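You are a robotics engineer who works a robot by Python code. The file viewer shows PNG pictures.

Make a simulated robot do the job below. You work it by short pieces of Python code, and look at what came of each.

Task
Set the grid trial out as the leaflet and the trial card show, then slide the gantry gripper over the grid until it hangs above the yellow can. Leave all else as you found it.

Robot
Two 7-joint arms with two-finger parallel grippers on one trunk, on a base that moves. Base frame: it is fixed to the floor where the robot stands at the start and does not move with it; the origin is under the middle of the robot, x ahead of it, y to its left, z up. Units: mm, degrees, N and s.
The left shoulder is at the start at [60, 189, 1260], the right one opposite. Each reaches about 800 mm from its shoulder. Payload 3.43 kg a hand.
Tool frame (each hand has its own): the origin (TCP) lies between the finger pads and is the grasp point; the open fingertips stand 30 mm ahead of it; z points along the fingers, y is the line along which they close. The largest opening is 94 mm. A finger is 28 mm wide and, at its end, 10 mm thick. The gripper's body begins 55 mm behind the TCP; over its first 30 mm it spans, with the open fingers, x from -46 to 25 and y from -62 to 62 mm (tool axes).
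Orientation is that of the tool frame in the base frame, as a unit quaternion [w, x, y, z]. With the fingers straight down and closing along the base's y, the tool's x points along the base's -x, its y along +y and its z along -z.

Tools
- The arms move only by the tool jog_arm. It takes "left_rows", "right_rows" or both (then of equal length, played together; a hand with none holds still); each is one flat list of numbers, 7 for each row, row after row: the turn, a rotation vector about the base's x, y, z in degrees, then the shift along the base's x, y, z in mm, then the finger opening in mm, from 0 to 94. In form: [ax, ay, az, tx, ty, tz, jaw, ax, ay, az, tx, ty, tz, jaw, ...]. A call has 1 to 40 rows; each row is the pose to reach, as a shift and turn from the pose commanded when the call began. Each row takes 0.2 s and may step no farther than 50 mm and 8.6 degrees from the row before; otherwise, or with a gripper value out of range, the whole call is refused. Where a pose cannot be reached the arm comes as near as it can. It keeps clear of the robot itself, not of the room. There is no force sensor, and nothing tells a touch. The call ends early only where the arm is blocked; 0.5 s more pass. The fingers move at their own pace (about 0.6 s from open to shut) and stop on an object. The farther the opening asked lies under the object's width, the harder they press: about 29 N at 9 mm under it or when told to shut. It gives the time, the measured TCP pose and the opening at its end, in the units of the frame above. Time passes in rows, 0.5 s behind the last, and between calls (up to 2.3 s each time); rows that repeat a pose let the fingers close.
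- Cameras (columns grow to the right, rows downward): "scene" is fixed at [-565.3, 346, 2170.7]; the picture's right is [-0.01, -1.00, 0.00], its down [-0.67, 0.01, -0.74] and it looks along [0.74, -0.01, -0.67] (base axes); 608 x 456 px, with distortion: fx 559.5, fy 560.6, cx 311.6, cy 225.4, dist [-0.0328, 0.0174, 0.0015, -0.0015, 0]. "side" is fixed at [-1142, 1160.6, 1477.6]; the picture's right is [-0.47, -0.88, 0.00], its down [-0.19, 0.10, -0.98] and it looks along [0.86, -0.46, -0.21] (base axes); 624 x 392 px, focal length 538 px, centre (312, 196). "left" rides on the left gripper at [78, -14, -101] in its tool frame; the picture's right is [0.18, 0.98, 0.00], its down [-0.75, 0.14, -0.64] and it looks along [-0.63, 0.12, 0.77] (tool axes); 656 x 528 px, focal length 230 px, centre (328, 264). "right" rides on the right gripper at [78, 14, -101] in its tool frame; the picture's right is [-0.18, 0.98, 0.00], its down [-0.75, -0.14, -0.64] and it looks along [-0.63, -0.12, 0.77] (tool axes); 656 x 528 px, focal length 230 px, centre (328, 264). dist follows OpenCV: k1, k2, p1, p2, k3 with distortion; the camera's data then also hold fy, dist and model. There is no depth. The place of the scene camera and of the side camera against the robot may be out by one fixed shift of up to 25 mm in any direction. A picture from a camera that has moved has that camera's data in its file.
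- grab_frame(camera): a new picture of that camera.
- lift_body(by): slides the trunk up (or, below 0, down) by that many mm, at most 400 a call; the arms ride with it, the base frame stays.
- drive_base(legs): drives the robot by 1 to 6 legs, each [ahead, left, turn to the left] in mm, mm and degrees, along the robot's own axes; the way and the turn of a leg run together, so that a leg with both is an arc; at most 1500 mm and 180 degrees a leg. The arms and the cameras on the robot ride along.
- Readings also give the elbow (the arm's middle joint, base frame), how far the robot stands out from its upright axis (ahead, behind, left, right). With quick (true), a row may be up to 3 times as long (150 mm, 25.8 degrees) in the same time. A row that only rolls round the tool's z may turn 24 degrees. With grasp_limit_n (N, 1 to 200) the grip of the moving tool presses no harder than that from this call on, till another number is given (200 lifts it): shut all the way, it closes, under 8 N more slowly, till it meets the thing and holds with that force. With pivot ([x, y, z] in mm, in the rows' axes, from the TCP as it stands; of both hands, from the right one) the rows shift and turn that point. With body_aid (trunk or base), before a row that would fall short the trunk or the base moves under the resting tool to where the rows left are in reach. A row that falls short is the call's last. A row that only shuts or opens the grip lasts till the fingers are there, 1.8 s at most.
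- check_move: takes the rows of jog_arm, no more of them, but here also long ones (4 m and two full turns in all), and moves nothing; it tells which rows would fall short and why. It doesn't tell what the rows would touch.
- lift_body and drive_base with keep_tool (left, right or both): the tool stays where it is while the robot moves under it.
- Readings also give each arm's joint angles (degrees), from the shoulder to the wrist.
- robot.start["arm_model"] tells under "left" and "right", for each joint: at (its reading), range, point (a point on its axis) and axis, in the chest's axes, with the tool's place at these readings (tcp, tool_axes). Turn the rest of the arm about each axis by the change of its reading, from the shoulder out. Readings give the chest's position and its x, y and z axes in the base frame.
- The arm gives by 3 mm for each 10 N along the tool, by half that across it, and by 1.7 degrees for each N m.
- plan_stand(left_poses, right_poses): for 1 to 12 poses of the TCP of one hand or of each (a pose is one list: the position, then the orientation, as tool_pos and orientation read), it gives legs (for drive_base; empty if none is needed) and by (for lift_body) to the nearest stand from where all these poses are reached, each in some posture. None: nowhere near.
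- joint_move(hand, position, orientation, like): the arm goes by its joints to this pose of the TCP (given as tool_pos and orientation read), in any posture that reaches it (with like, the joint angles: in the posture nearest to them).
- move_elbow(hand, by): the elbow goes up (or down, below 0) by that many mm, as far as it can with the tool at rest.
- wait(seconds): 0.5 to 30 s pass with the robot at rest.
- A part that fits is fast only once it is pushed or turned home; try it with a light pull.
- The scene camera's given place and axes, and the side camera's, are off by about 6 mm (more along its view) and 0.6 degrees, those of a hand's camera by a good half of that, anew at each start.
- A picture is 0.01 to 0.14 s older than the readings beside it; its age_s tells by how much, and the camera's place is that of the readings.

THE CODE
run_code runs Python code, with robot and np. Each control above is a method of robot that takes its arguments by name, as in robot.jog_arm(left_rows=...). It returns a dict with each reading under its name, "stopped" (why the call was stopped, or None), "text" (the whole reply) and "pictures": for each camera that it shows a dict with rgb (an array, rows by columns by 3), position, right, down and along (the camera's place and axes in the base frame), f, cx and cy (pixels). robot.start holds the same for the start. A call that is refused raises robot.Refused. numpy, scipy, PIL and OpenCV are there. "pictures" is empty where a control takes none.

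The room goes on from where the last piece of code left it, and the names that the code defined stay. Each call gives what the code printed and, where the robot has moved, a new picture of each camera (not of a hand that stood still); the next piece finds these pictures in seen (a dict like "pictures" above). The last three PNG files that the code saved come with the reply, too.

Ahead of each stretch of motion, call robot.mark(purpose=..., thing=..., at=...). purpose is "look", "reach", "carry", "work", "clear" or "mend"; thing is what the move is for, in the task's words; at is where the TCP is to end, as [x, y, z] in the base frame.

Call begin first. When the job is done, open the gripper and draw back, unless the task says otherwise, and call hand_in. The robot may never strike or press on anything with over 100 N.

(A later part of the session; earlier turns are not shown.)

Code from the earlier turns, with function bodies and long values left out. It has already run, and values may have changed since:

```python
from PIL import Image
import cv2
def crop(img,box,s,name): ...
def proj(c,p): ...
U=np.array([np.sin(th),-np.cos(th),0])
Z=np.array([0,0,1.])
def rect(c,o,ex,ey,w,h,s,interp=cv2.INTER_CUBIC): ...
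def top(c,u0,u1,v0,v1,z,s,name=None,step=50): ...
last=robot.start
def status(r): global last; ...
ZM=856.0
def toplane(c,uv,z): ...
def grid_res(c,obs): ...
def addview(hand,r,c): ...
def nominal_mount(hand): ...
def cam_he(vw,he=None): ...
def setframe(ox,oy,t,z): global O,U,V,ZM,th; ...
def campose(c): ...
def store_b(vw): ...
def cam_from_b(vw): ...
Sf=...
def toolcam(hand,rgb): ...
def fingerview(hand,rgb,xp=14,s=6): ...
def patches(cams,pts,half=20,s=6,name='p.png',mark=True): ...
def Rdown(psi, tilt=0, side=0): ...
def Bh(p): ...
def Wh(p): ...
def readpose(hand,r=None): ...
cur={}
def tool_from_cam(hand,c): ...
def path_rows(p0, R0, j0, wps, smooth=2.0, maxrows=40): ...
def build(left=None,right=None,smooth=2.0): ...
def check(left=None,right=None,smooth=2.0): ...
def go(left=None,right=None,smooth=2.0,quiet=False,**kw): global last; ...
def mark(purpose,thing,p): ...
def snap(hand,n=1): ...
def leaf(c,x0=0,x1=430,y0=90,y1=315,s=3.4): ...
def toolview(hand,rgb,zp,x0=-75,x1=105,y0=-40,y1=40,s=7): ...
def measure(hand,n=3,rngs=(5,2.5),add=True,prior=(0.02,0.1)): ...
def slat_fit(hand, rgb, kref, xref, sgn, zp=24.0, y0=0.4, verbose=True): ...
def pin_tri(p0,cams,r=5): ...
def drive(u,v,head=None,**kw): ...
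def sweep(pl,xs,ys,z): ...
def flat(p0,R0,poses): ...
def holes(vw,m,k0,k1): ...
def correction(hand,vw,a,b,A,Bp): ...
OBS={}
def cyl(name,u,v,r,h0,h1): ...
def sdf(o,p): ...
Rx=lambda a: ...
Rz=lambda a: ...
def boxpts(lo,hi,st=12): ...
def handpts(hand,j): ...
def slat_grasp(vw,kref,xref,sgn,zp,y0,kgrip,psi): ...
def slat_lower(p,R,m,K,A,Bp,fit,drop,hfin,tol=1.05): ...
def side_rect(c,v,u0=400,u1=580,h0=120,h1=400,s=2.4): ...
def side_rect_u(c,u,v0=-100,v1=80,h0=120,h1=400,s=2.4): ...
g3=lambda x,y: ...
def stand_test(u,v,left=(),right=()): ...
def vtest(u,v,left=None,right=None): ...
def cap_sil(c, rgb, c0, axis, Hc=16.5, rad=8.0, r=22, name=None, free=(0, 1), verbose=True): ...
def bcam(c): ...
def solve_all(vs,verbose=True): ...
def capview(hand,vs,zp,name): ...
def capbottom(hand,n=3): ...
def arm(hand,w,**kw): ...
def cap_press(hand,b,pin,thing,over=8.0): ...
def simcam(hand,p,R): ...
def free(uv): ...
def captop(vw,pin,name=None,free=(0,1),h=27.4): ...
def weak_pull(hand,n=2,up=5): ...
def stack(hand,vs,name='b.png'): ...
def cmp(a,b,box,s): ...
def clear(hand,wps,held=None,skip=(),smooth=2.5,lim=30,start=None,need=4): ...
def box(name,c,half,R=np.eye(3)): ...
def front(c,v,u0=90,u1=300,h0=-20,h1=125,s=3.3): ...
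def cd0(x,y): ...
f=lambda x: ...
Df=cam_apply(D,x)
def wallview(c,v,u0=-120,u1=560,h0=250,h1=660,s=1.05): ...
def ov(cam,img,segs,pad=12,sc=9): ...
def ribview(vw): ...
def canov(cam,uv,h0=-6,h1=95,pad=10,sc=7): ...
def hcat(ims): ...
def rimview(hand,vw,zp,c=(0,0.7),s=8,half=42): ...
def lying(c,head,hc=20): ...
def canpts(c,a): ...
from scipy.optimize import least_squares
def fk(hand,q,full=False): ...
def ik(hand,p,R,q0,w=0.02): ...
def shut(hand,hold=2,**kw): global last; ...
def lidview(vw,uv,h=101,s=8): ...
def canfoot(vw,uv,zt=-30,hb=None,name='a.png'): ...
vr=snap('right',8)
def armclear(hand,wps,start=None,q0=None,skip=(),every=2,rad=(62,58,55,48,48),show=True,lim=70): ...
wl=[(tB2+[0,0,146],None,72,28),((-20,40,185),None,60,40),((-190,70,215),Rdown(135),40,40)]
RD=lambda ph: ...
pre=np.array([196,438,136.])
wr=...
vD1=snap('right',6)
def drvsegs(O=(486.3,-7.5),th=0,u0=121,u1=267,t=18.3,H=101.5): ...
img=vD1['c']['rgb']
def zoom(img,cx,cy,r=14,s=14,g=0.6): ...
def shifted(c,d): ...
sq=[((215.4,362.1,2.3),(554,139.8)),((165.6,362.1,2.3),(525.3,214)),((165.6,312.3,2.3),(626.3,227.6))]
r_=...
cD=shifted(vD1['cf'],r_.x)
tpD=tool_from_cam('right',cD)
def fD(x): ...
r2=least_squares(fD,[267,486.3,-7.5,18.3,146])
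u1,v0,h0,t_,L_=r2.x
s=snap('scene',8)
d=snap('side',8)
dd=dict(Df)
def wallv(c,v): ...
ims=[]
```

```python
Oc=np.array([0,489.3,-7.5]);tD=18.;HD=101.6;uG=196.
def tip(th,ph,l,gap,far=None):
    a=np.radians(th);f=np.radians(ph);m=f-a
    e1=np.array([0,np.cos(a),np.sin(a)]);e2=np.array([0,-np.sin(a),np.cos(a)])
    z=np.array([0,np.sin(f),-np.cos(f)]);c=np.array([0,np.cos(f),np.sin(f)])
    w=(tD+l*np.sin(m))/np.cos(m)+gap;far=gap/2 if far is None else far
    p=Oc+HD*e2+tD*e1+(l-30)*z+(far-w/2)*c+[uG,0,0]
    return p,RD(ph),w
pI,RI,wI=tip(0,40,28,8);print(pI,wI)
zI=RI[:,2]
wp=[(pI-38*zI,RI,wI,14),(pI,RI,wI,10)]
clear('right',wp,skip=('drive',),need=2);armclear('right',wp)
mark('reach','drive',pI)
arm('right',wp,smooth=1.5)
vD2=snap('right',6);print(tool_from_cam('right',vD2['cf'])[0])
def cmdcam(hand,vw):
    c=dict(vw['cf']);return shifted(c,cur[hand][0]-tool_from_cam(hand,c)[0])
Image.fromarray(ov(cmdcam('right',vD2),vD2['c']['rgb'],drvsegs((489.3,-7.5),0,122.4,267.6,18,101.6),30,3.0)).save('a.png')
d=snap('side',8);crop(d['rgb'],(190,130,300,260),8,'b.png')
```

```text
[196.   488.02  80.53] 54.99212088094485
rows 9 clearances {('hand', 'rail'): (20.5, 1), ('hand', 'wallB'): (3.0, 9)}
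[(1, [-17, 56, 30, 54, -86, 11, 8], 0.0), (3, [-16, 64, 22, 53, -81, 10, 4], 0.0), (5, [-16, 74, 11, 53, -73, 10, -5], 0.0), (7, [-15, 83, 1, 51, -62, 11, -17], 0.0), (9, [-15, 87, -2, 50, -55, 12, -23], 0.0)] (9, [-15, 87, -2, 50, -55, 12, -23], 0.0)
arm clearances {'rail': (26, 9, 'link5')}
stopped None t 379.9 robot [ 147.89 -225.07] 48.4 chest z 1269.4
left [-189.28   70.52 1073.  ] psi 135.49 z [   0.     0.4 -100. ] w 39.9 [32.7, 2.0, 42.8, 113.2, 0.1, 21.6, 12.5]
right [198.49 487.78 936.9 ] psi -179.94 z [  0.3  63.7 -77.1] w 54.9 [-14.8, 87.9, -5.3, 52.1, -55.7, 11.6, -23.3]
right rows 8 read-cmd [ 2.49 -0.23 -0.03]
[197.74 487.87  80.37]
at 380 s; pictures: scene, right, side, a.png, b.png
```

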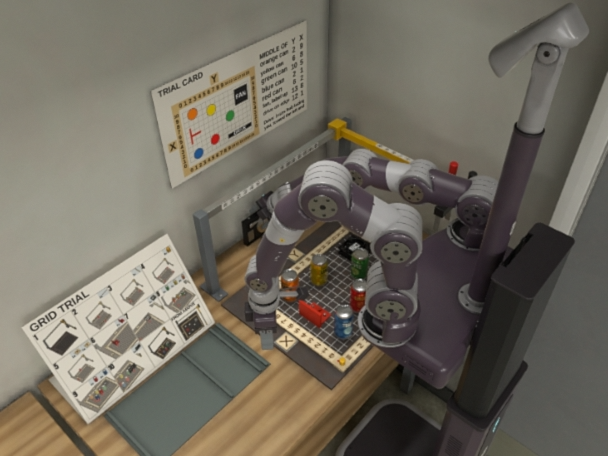

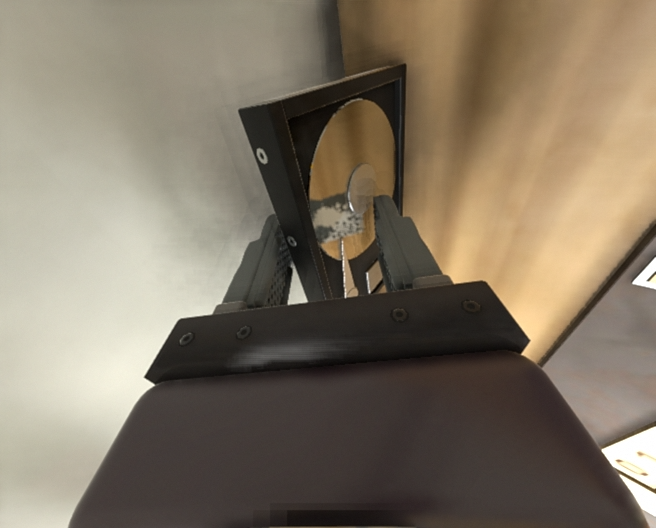

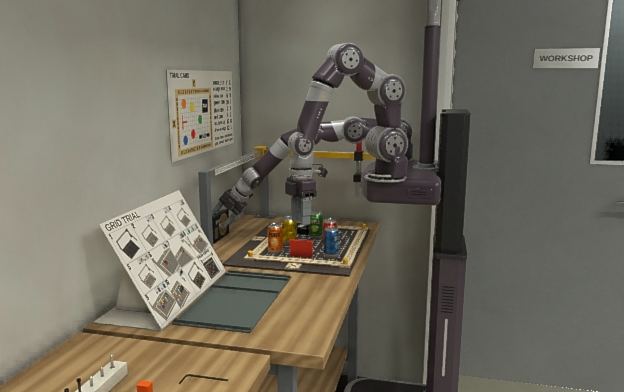

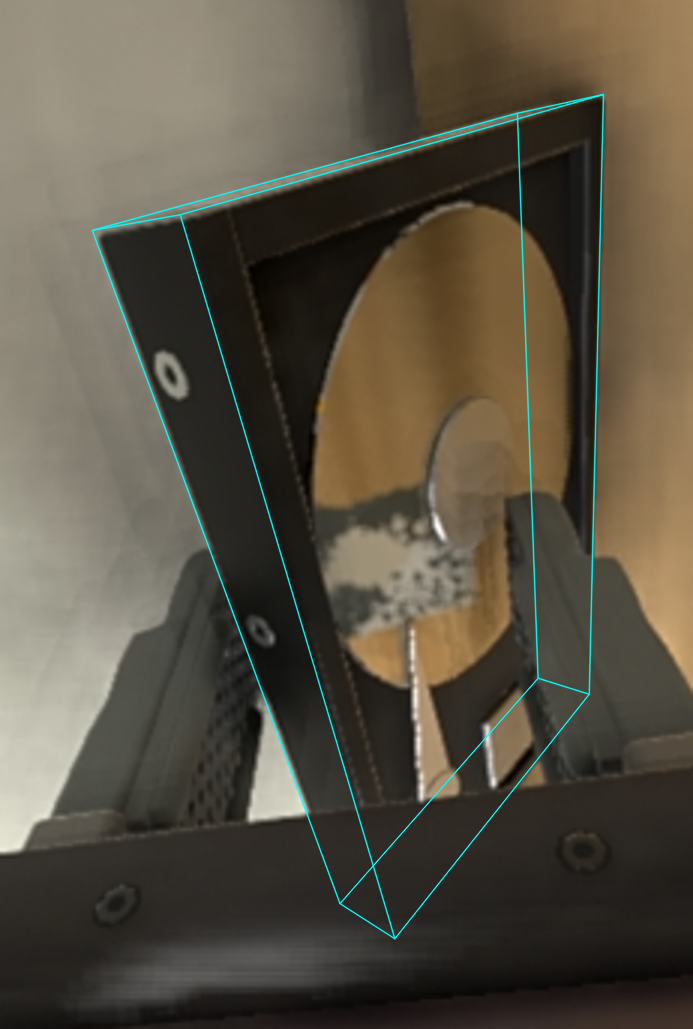

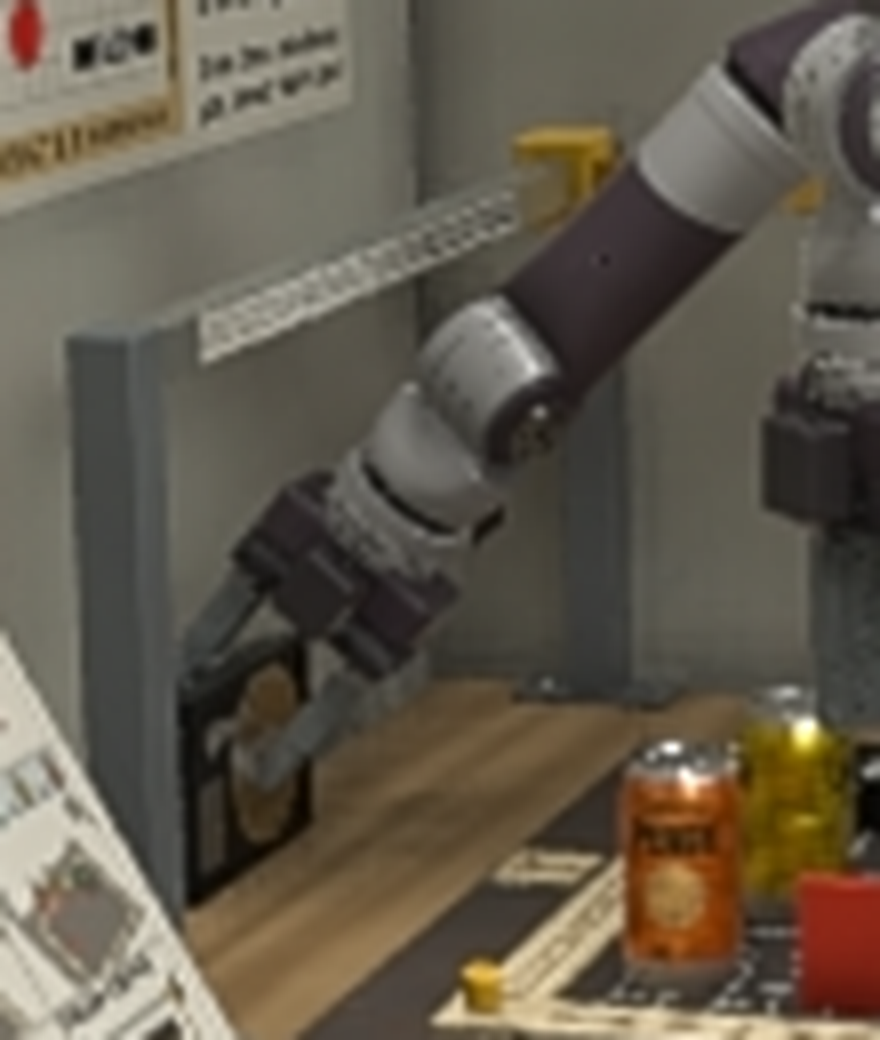

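```python
def rows_go(hand,poses,**kw):
    global last
    r=robot.jog_arm(**{hand+'_rows':flat(cur[hand][0],cur[hand][1],poses)},**kw);cur[hand]=poses[-1];last=r;status(r);print('read-cmd',readpose(hand)[0]-cur[hand][0]);return r
seq=[tip(0,40,28,2.5)]+[tip(4.6*k,40-0.9*k,28+1.4*k,2.5) for k in range(1,7)]+[tip(33,33,38,1.5)]
for p_,R_,w_ in seq:print(p_.round(1),round(w_,1))
clear('right',[(p_,R_,w_,8) for p_,R_,w_ in seq],skip=('drive',),need=2);armclear('right',[(p_,R_,w_,8) for p_,R_,w_ in seq],show=False)
mark('work','drive',seq[4][0])
rows_go('right',seq[:5])
vD3=snap('right',6)
Image.fromarray(ov(cmdcam('right',vD3),vD3['c']['rgb'],drvsegs((489.3,-7.5),18.4,122.4,267.6,18,101.6),30,3.0)).save('a.png')
d=snap('side',8);crop(d['rgb'],(190,130,300,260),8,'b.png')
```

```text
[196.  488.   80.5] 49.5
[196.  482.4  82.4] 44.5
[196.  476.5  83.4] 40.2
[196.  470.5  83.5] 36.1
[196.  464.4  82.8] 32.3
[196.  458.4  81.4] 28.7
[196.  452.5  79.2] 25.1
[196.  445.9  75.9] 19.5
rows 9 clearances {('hand', 'wallB'): (5.0, 1)}
arm clearances {'rail': (26, 1, 'link5')}
stopped None t 381.6 robot [ 147.89 -225.07] 48.4 chest z 1269.4
left [-189.2    70.59 1073.  ] psi 135.49 z [   0.     0.4 -100. ] w 39.9 [32.7, 2.1, 42.8, 113.2, 0.1, 21.7, 12.5]
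right [198.73 463.12 939.  ] psi -179.95 z [  0.4  59.3 -80.5] w 32.4 [-15.2, 81.7, -2.0, 59.2, -58.2, 10.8, -19.9]
read-cmd [ 2.73 -1.32 -0.23]
at 382 s; pictures: scene, right, side, a.png, b.png
```

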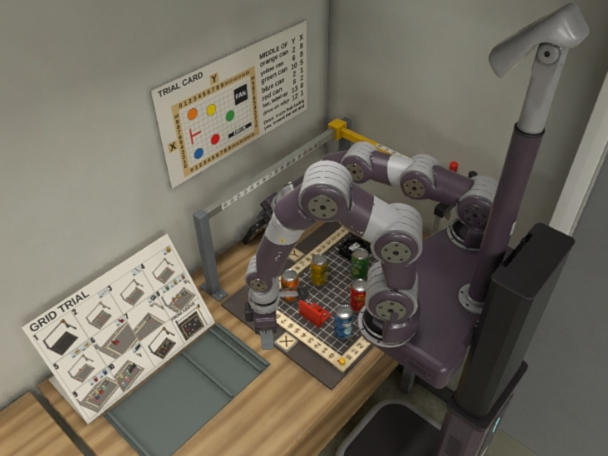

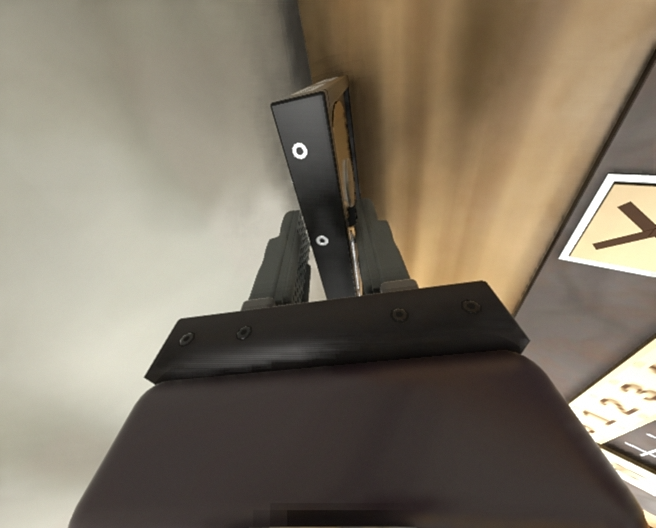

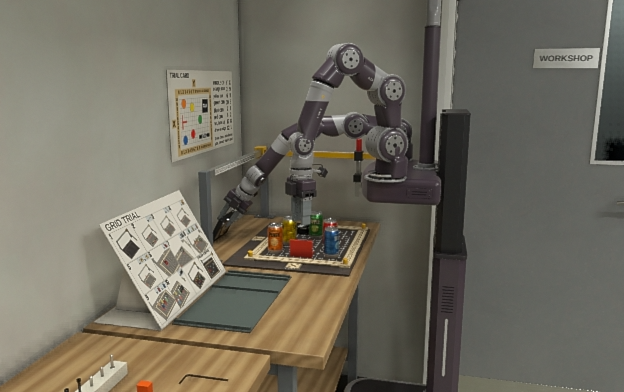

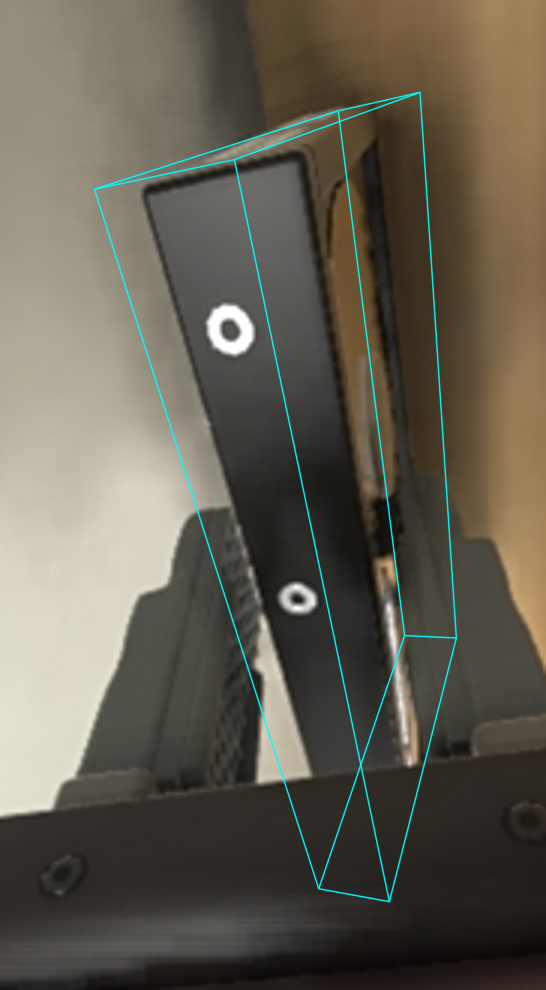

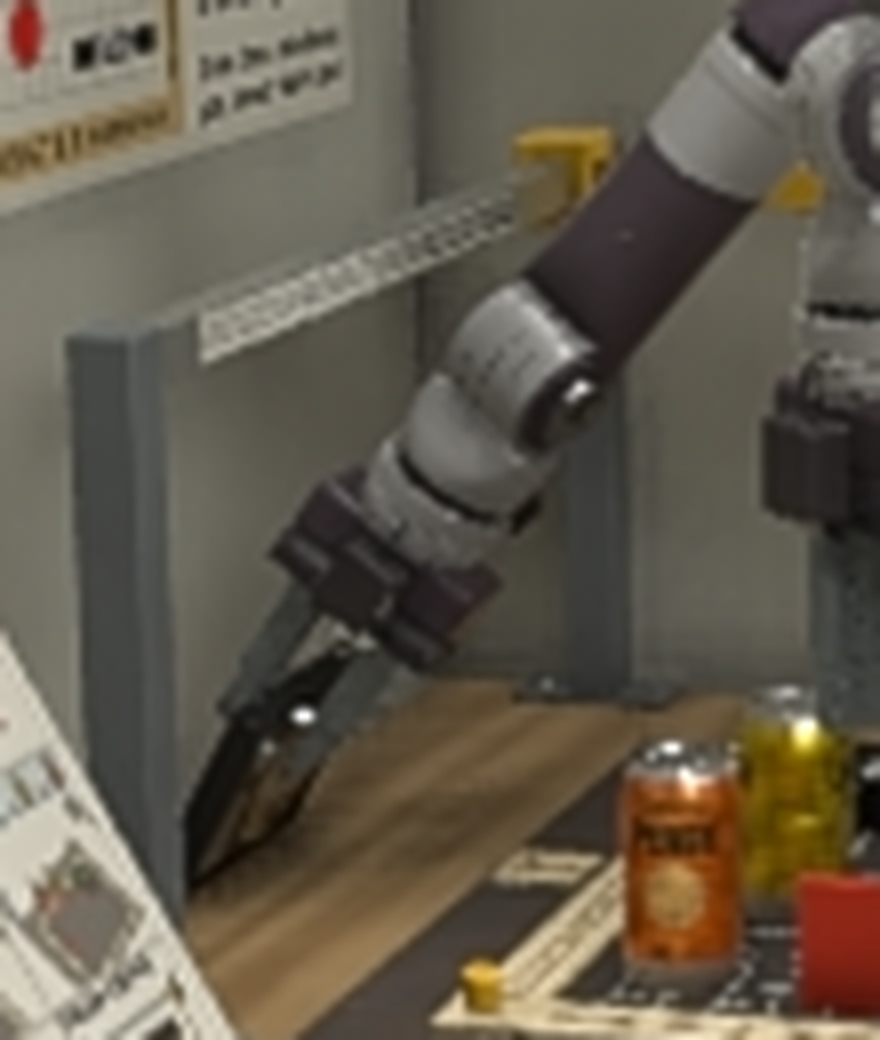

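```python
img=vD3['c']['rgb']
Image.fromarray(np.hstack([zoom(img,x,y) for x,y in [(275,104),(325,95),(342,80),(335,290)]])).save('a.png')
```

```text
at 382 s; pictures: a.png
```

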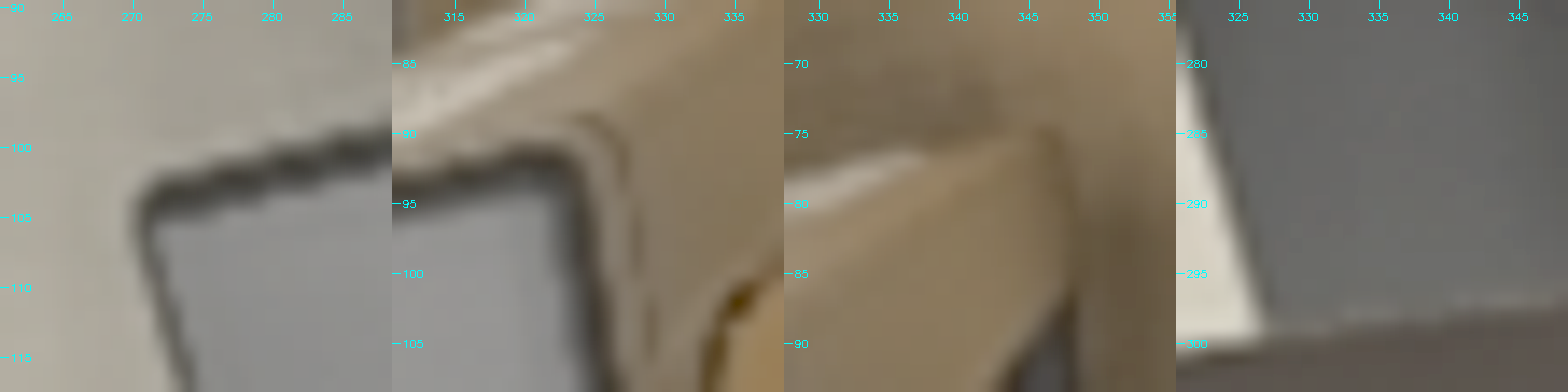

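```python
cD=cmdcam('right',vD3)
def fD(x):
    v0,th,u1=x;a=np.radians(th);e1=np.array([0,np.cos(a),np.sin(a)]);e2=np.array([0,-np.sin(a),np.cos(a)]);O_=np.array([u1,v0,-7.5])
    pts=[(O_+18*e1+101.6*e2,(269.5,102.6)),(O_+101.6*e2,(324.5,90)),(O_,(347.5,74.5))]
    A=proj(cD,Wh(O_+18*e1+101.6*e2))[0];Bq=proj(cD,Wh(O_+18*e1+101.6*e2-[120,0,0]))[0];n_=np.array([-(Bq-A)[1],(Bq-A)[0]]);n_/=np.linalg.norm(n_)
    return np.r_[np.concatenate([proj(cD,Wh(p))[0]-q for p,q in pts]),(np.array([326.8,299])-A)@n_]
r2=least_squares(fD,[497,27,267.6]);print(r2.x,r2.fun.round(1))
v0,th,u1=r2.x
Image.fromarray(ov(cD,img,drvsegs((v0,-7.5),th,u1-145.3,u1,18,101.6),30,3.0)).save('a.png')
```

```text
[500.12  27.51 267.02] [ 2.3 -1.1 -2.1  0.3  0.4  0.9 -0. ]
at 382 s; pictures: a.png
```

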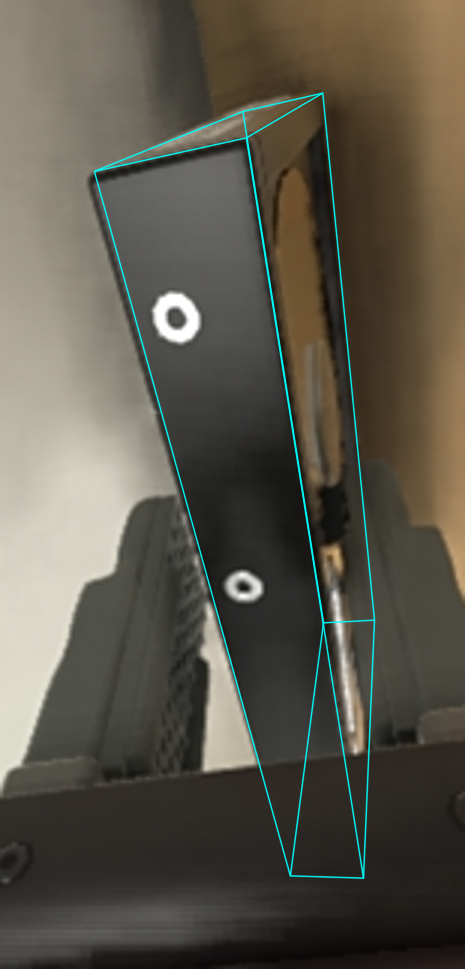

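```python
Oc=np.array([0,500.,-7.5]);tD=19.
p1,R1,_=tip(29,33.8,36,5,far=4.5);p2,R2,_=tip(31,31,38,3,far=2.5);p3,R3,_=tip(31,31,38,0)
seq=[(p1,R1,28.5),(p2,R2,23.5),(p3,R3,0),(p3,R3,0),(p3,R3,0)]
for p_,R_,w_ in seq:print(p_.round(1),round(w_,1))
armclear('right',[(p_,R_,w_,8) for p_,R_,w_ in seq],show=False)
mark('reach','drive',p3)
rows_go('right',seq,grasp_limit_n=200)
vD4=snap('right',6)
Image.fromarray(ov(cmdcam('right',vD4),vD4['c']['rgb'],drvsegs((500,-7.5),31,121.7,267,19,101.6),30,3.0)).save('a.png')
d=snap('side',8);crop(d['rgb'],(190,130,300,260),8,'b.png')
```

```text
[196.  463.2  80.6] 28.5
[196.  460.8  78.1] 23.5
[196.  459.9  77.6] 0
[196.  459.9  77.6] 0
[196.  459.9  77.6] 0
arm clearances {'rail': (19, 5, 'link5')}
stopped None t 382.6 robot [ 147.89 -225.07] 48.4 chest z 1269.5
left [-189.     70.37 1073.  ] psi 135.49 z [   0.     0.4 -100. ] w 39.9 [32.6, 2.1, 42.8, 113.1, 0.1, 21.6, 12.6]
right [199.1  461.04 937.2 ] psi 180.00 z [ -0.1  52.3 -85.3] w 24.4 [-14.9, 86.9, -10.2, 58.9, -29.8, 15.7, -48.3]
read-cmd [3.1  1.1  3.18]
at 383 s; pictures: scene, right, side, a.png, b.png
```

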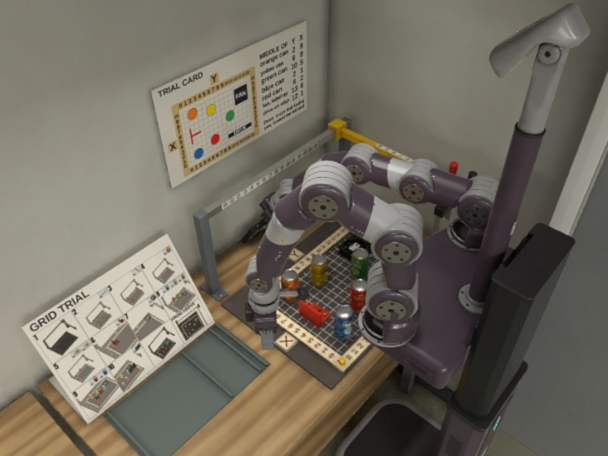

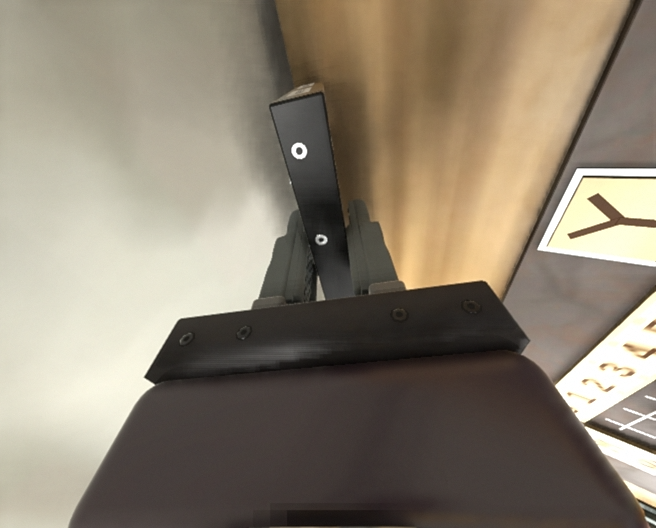

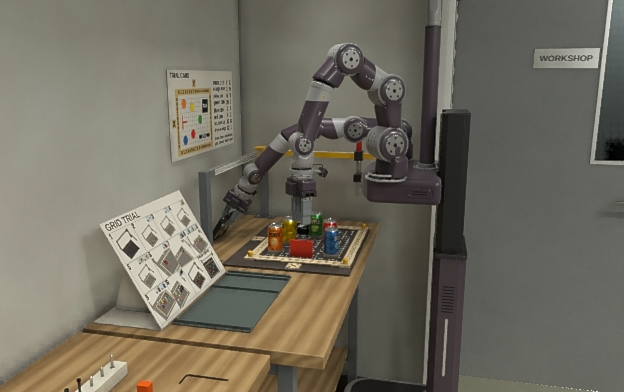

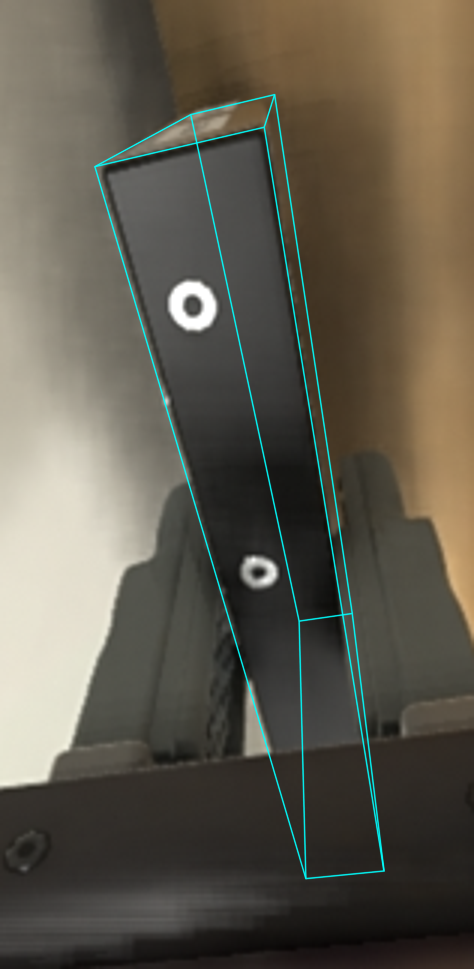

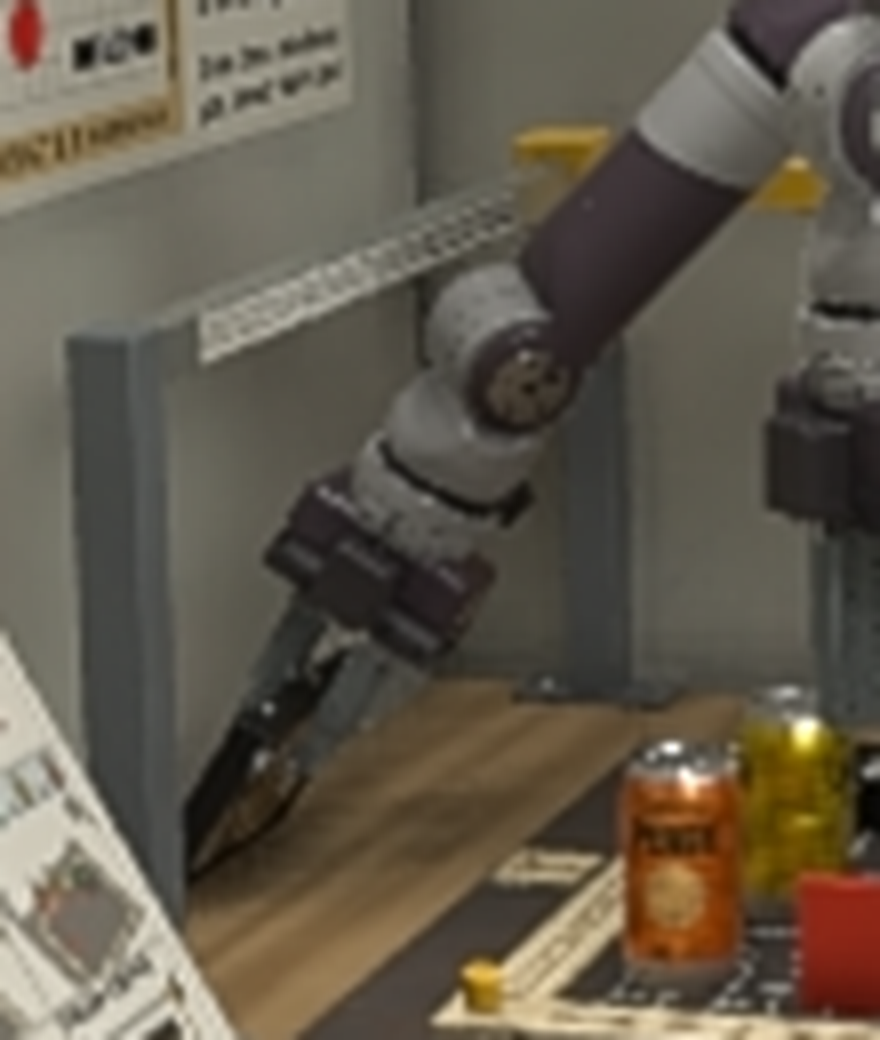

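```python
pA=np.array([196,440,100.]);wp=[(p3+[0,-6,12],RD(31),0,6),(pA,RD(27),0,8)]
armclear('right',wp,show=False)
mark('carry','drive',pA)
arm('right',wp,smooth=2)
vD5=snap('right',6)
Image.fromarray(np.hstack([toolview('right',v_['c']['rgb'],-5,-60,90,-35,35,5) for v_ in (vD4,vD5)])).save('a.png')
d=snap('side',8);crop(d['rgb'],(190,130,300,260),8,'b.png')
```

```text
arm clearances {'rail': (13, 7, 'link5')}
stopped None t 384.3 robot [ 147.89 -225.07] 48.4 chest z 1269.4
left [-189.19   70.73 1073.  ] psi 135.49 z [   0.     0.4 -100. ] w 39.9 [32.7, 2.0, 42.8, 113.2, 0.1, 21.6, 12.5]
right [198.85 440.23 956.4 ] psi 179.97 z [ -0.3  45.2 -89.2] w 24.4 [-15.0, 80.3, -9.4, 66.4, -22.5, 17.7, -54.9]
right rows 7 read-cmd [2.85 0.23 0.  ]
at 384 s; pictures: scene, right, side, a.png, b.png
```

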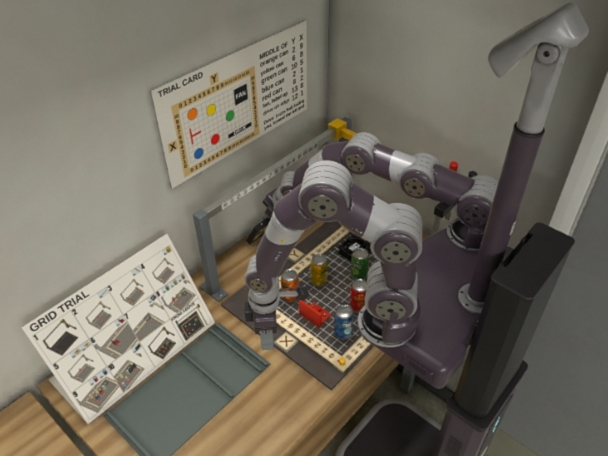

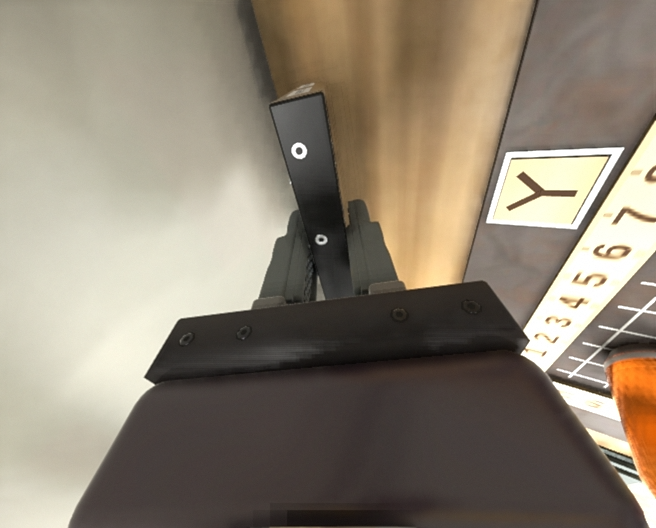

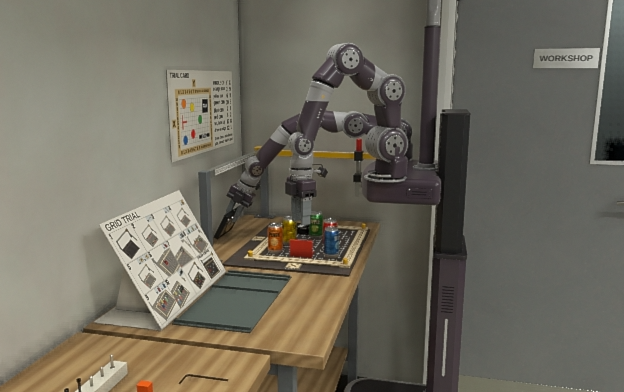

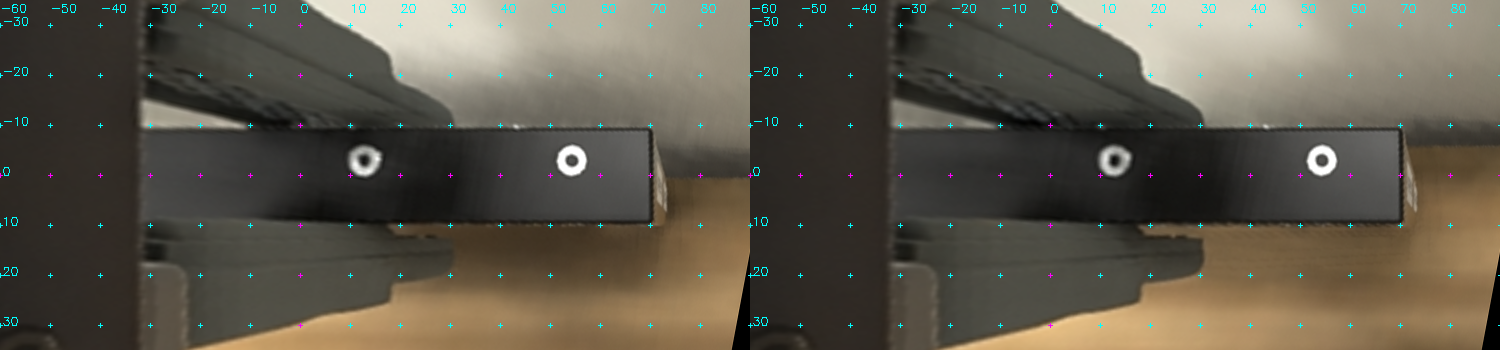

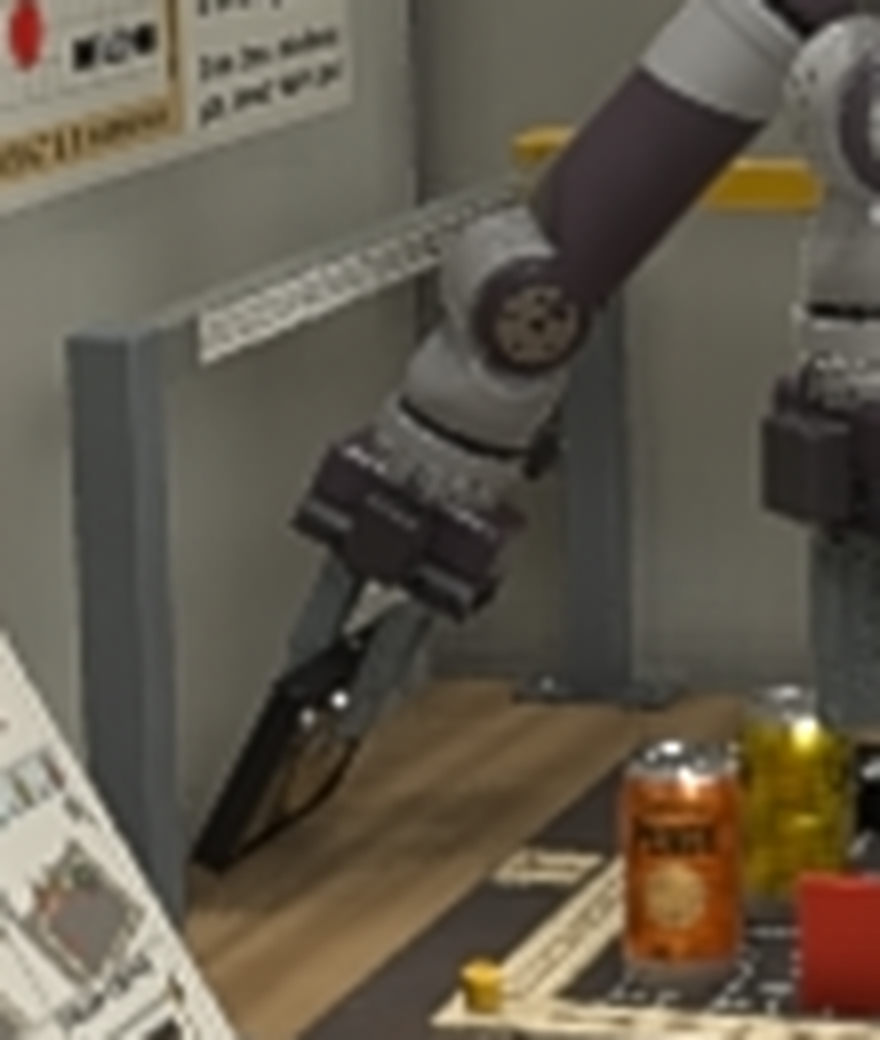

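```python
OBS.pop('drive',None)
heldD=boxpts((-76,-12.5,-5),(71,12.5,96.6),10)
wp=[((200,385,125),RD(18),0,16,4),((250,320,152),Rdown(172,0,3),0,20,5),((325,230,162),Rdown(130),0,22,6),((345,135,162),Rdown(85),0,22,6),((335,65,155),Rdown(35),0,22,6),((306,26,140),Rdown(0),0,18,6),((302.3,25.4,128),Rdown(0),0,10),((302.3,25.4,112),Rdown(0),0,8)]
clear('right',wp,held=heldD,need=10,lim=45);armclear('right',wp)
r=check(None,wp+[((302.3,25.4,94),Rdown(0),0,8)])
s=snap('scene',4);im=np.array(Image.fromarray(s['rgb']).crop((280,150,480,360)).resize((1000,1050),Image.BICUBIC))
for c_ in [(305,25,15),(330,120,110),(300,300,60)]:
    q=np.array([(np.ravel(proj(s,Wh(np.array(c_)+o)))-[280,150])*5 for o in ([-73,-12,0],[73,-12,0],[73,-12,101],[-73,-12,101])])
    cv2.polylines(im,[q.astype(np.int32)],True,(0,255,255),1)
Image.fromarray(im).save('a.png');print(Bh(Sf['position']),Bh(Df['position']))
```

```text
rows 43 clearances {('hand', 'rail'): (20.1, 1), ('held', 'fan'): (24.5, 12)}
[(1, [-15, 80, -9, 67, -22, 18, -55], 0.0), (7, [-14, 66, -8, 84, -7, 27, -67], 0.0), (13, [-7, 54, -5, 101, -1, 28, -53], 0.0), (19, [-1, 44, 0, 118, 0, 17, -25], 0.0), (25, [2, 38, 5, 132, 1, 5, 8], 0.0), (31, [0, 30, 17, 136, 0, -3, 46], 0.1), (37, [-7, 31, 22, 141, 0, -13, 88], 0.0), (43, [-10, 37, 26, 138, 0, -20, 100], 0.0)] (43, [-10, 37, 26, 138, 0, -20, 100], 0.0)
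arm clearances {'rail': (14, 1, 'link5')}
45 every row is in reach
[-729.56 -544.18 1297.12] [-1702.74  -312.01   605.19]
at 384 s; pictures: scene, side, a.png
```

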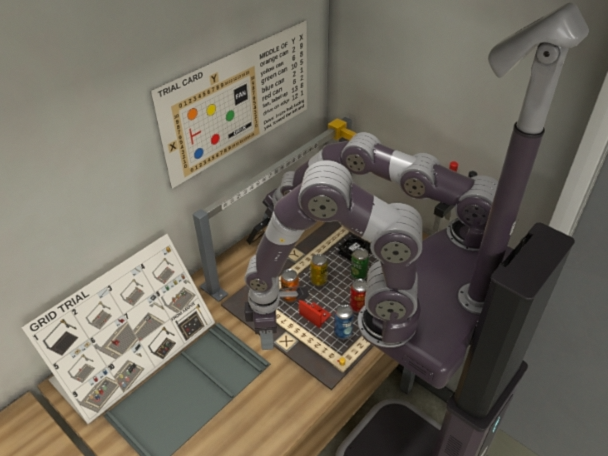

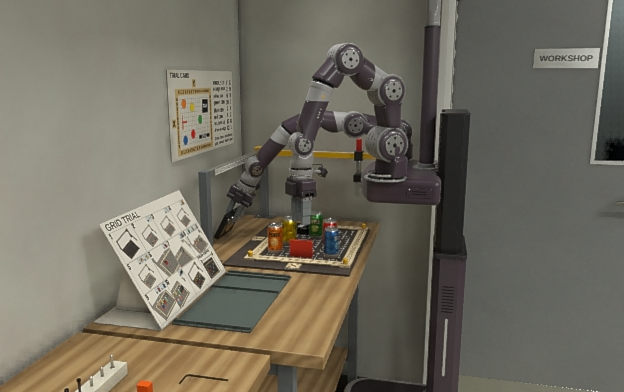

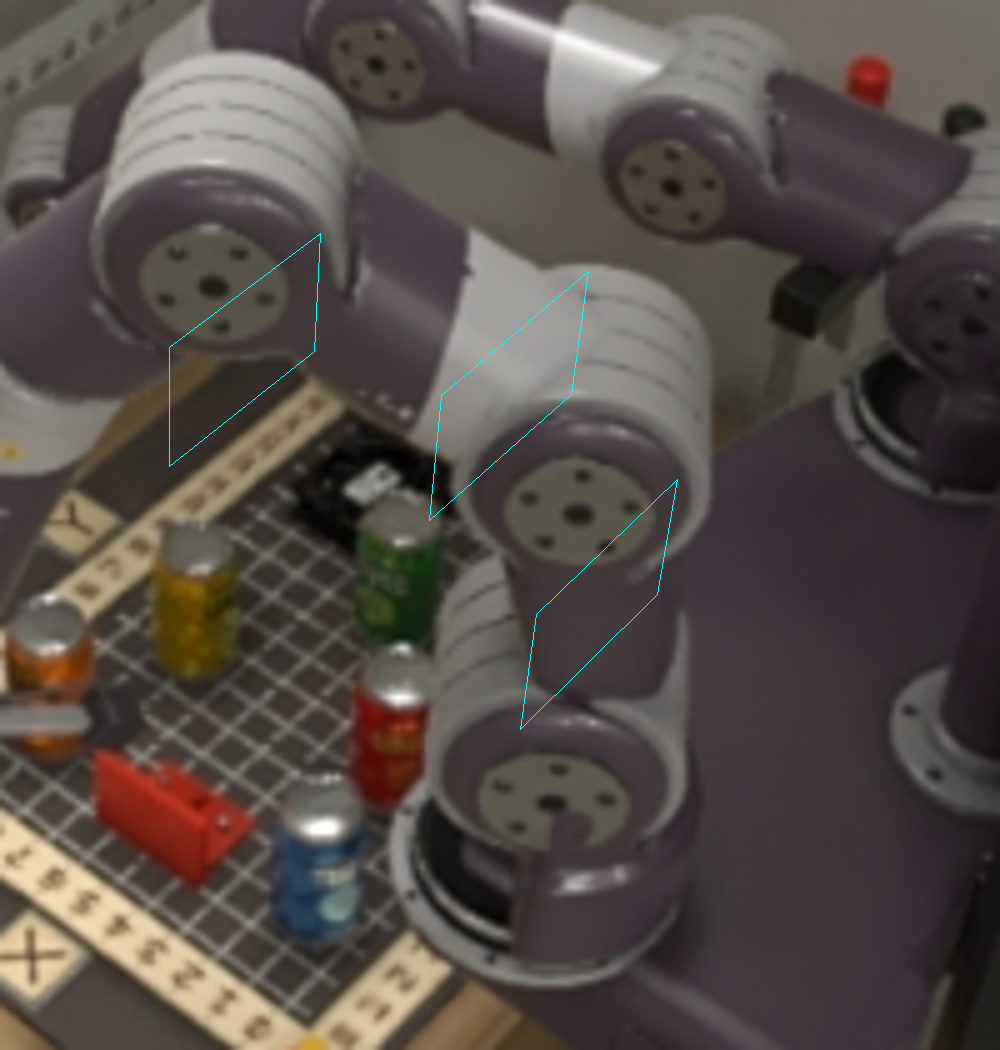

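```python
mark('carry','drive',(302.3,25.4,96))
arm('right',[((200,385,125),RD(18),0,16,4),((250,320,152),Rdown(172,0,2),0,18,5)],smooth=3)
vD6=snap('right',4)
Image.fromarray(np.hstack([toolview('right',v_['c']['rgb'],-5,-60,90,-35,35,5) for v_ in (vD5,vD6)])).save('a.png')
```

```text
stopped None t 387.1 robot [ 147.89 -225.07] 48.4 chest z 1269.4
left [-188.99   70.65 1073.  ] psi 135.49 z [   0.     0.4 -100. ] w 39.9 [32.7, 2.1, 42.8, 113.2, 0.1, 21.6, 12.5]
right [ 254.21  320.48 1008.1 ] psi 171.80 z [  0.9   3.4 -99.9] w 24.4 [-10.1, 61.6, -6.4, 87.2, -1.4, 35.6, -70.4]
right rows 12 read-cmd [ 4.21  0.48 -0.3 ]
at 387 s; pictures: scene, right, side, a.png
```

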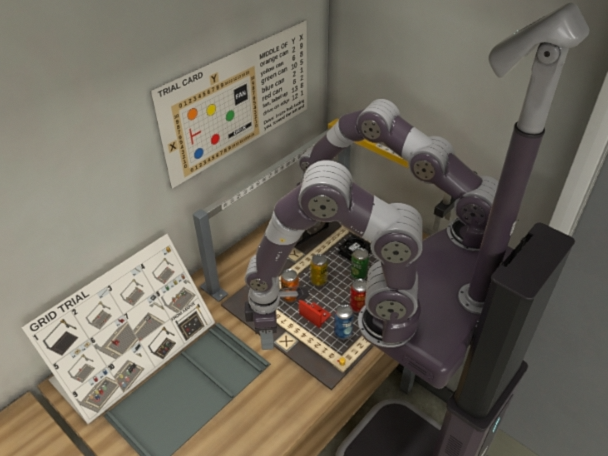

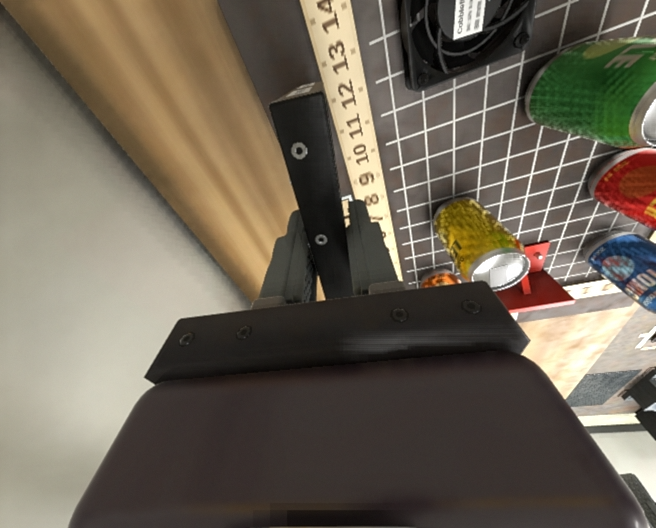

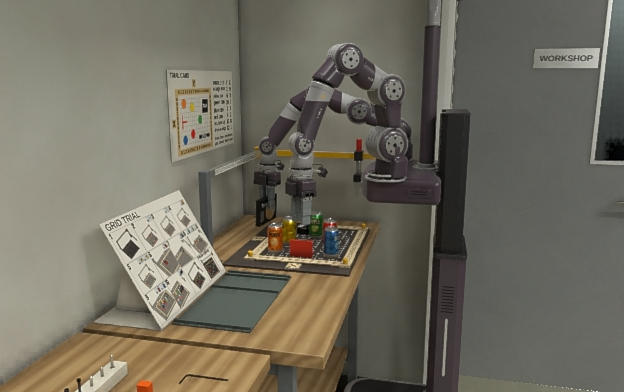

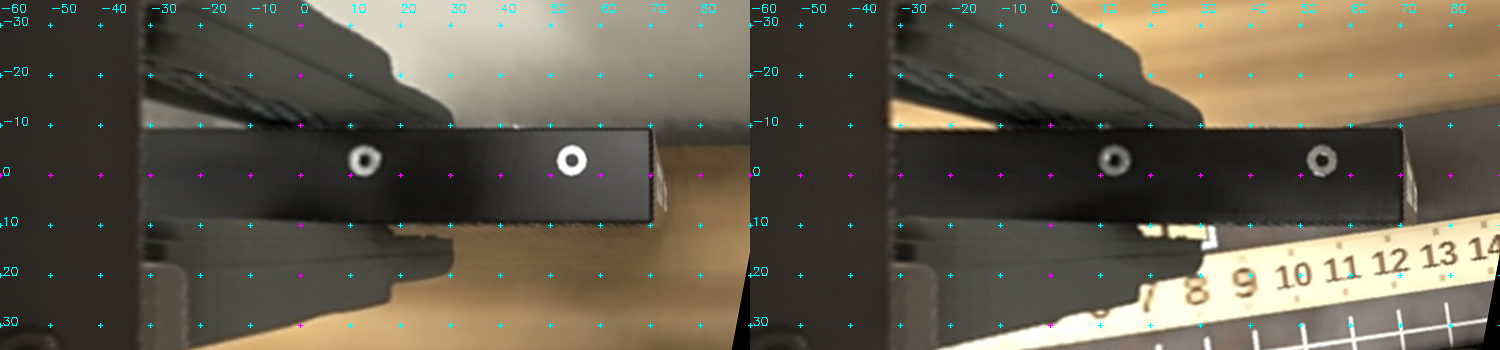

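```python
wp=[((325,230,162),Rdown(130),0,22,6),((345,135,162),Rdown(85),0,22,6),((335,65,155),Rdown(35),0,22,6),((305,26,140),Rdown(0),0,18,6),((301,25.4,128),Rdown(0),0,10),((301,25.4,112),Rdown(0),0,8)]
clear('right',wp,held=heldD,need=10,lim=45)
mark('carry','drive',(301,25.4,96))
arm('right',wp,smooth=3)
vD7=measure('right',4,add=False)
hT=vD7['tp'][2]+5
a=top(vD7['cf'],210,360,-10,60,ZM+hT,7,step=10)
b=top(vD7['cf'],210,360,-10,60,ZM+hT-101.6,7,step=10)
Image.fromarray(np.vstack([a,b])).save('a.png')
Image.fromarray(np.hstack([toolview('right',v_['c']['rgb'],-5,-60,90,-35,35,5) for v_ in (vD6,vD7)])).save('c.png')
d=snap('side',10);p=np.ravel(proj(Df,Wh((305,25,65))));crop(d['rgb'],(int(p[0]-25),int(p[1]-30),int(p[0]+25),int(p[1]+30)),14,'b.png')
```

```text
rows 35 clearances {('hand', 'rail'): (37.4, 1), ('held', 'fan'): (24.0, 4)}
stopped None t 394.6 robot [ 147.89 -225.07] 48.4 chest z 1264.9
left [-188.86   70.36 1073.1 ] psi 135.49 z [   0.     0.4 -100. ] w 39.9 [32.6, 1.5, 42.2, 113.3, 0.0, 22.7, 12.7]
right [304.62  24.65 968.  ] psi -0.24 z [   0.1    0.3 -100. ] w 24.4 [-10.1, -2.3, 72.6, 109.5, 45.4, 0.0, 55.0]
right rows 35 read-cmd [ 3.62 -0.75 -0.4 ]
n 193 mad 0.03 dB [-1.85  1.27  0.06] rotB [-0.07  0.06 -0.03]
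vision TCP [302.33  25.41 111.99] vis-cmd [ 1.33  0.01 -0.01] rot vis-cmd [ 0.07 -0.04 -0.23] rot vis-read [-0.07  0.03  0.01]
at 395 s; pictures: scene, right, side, a.png, c.png, b.png
```

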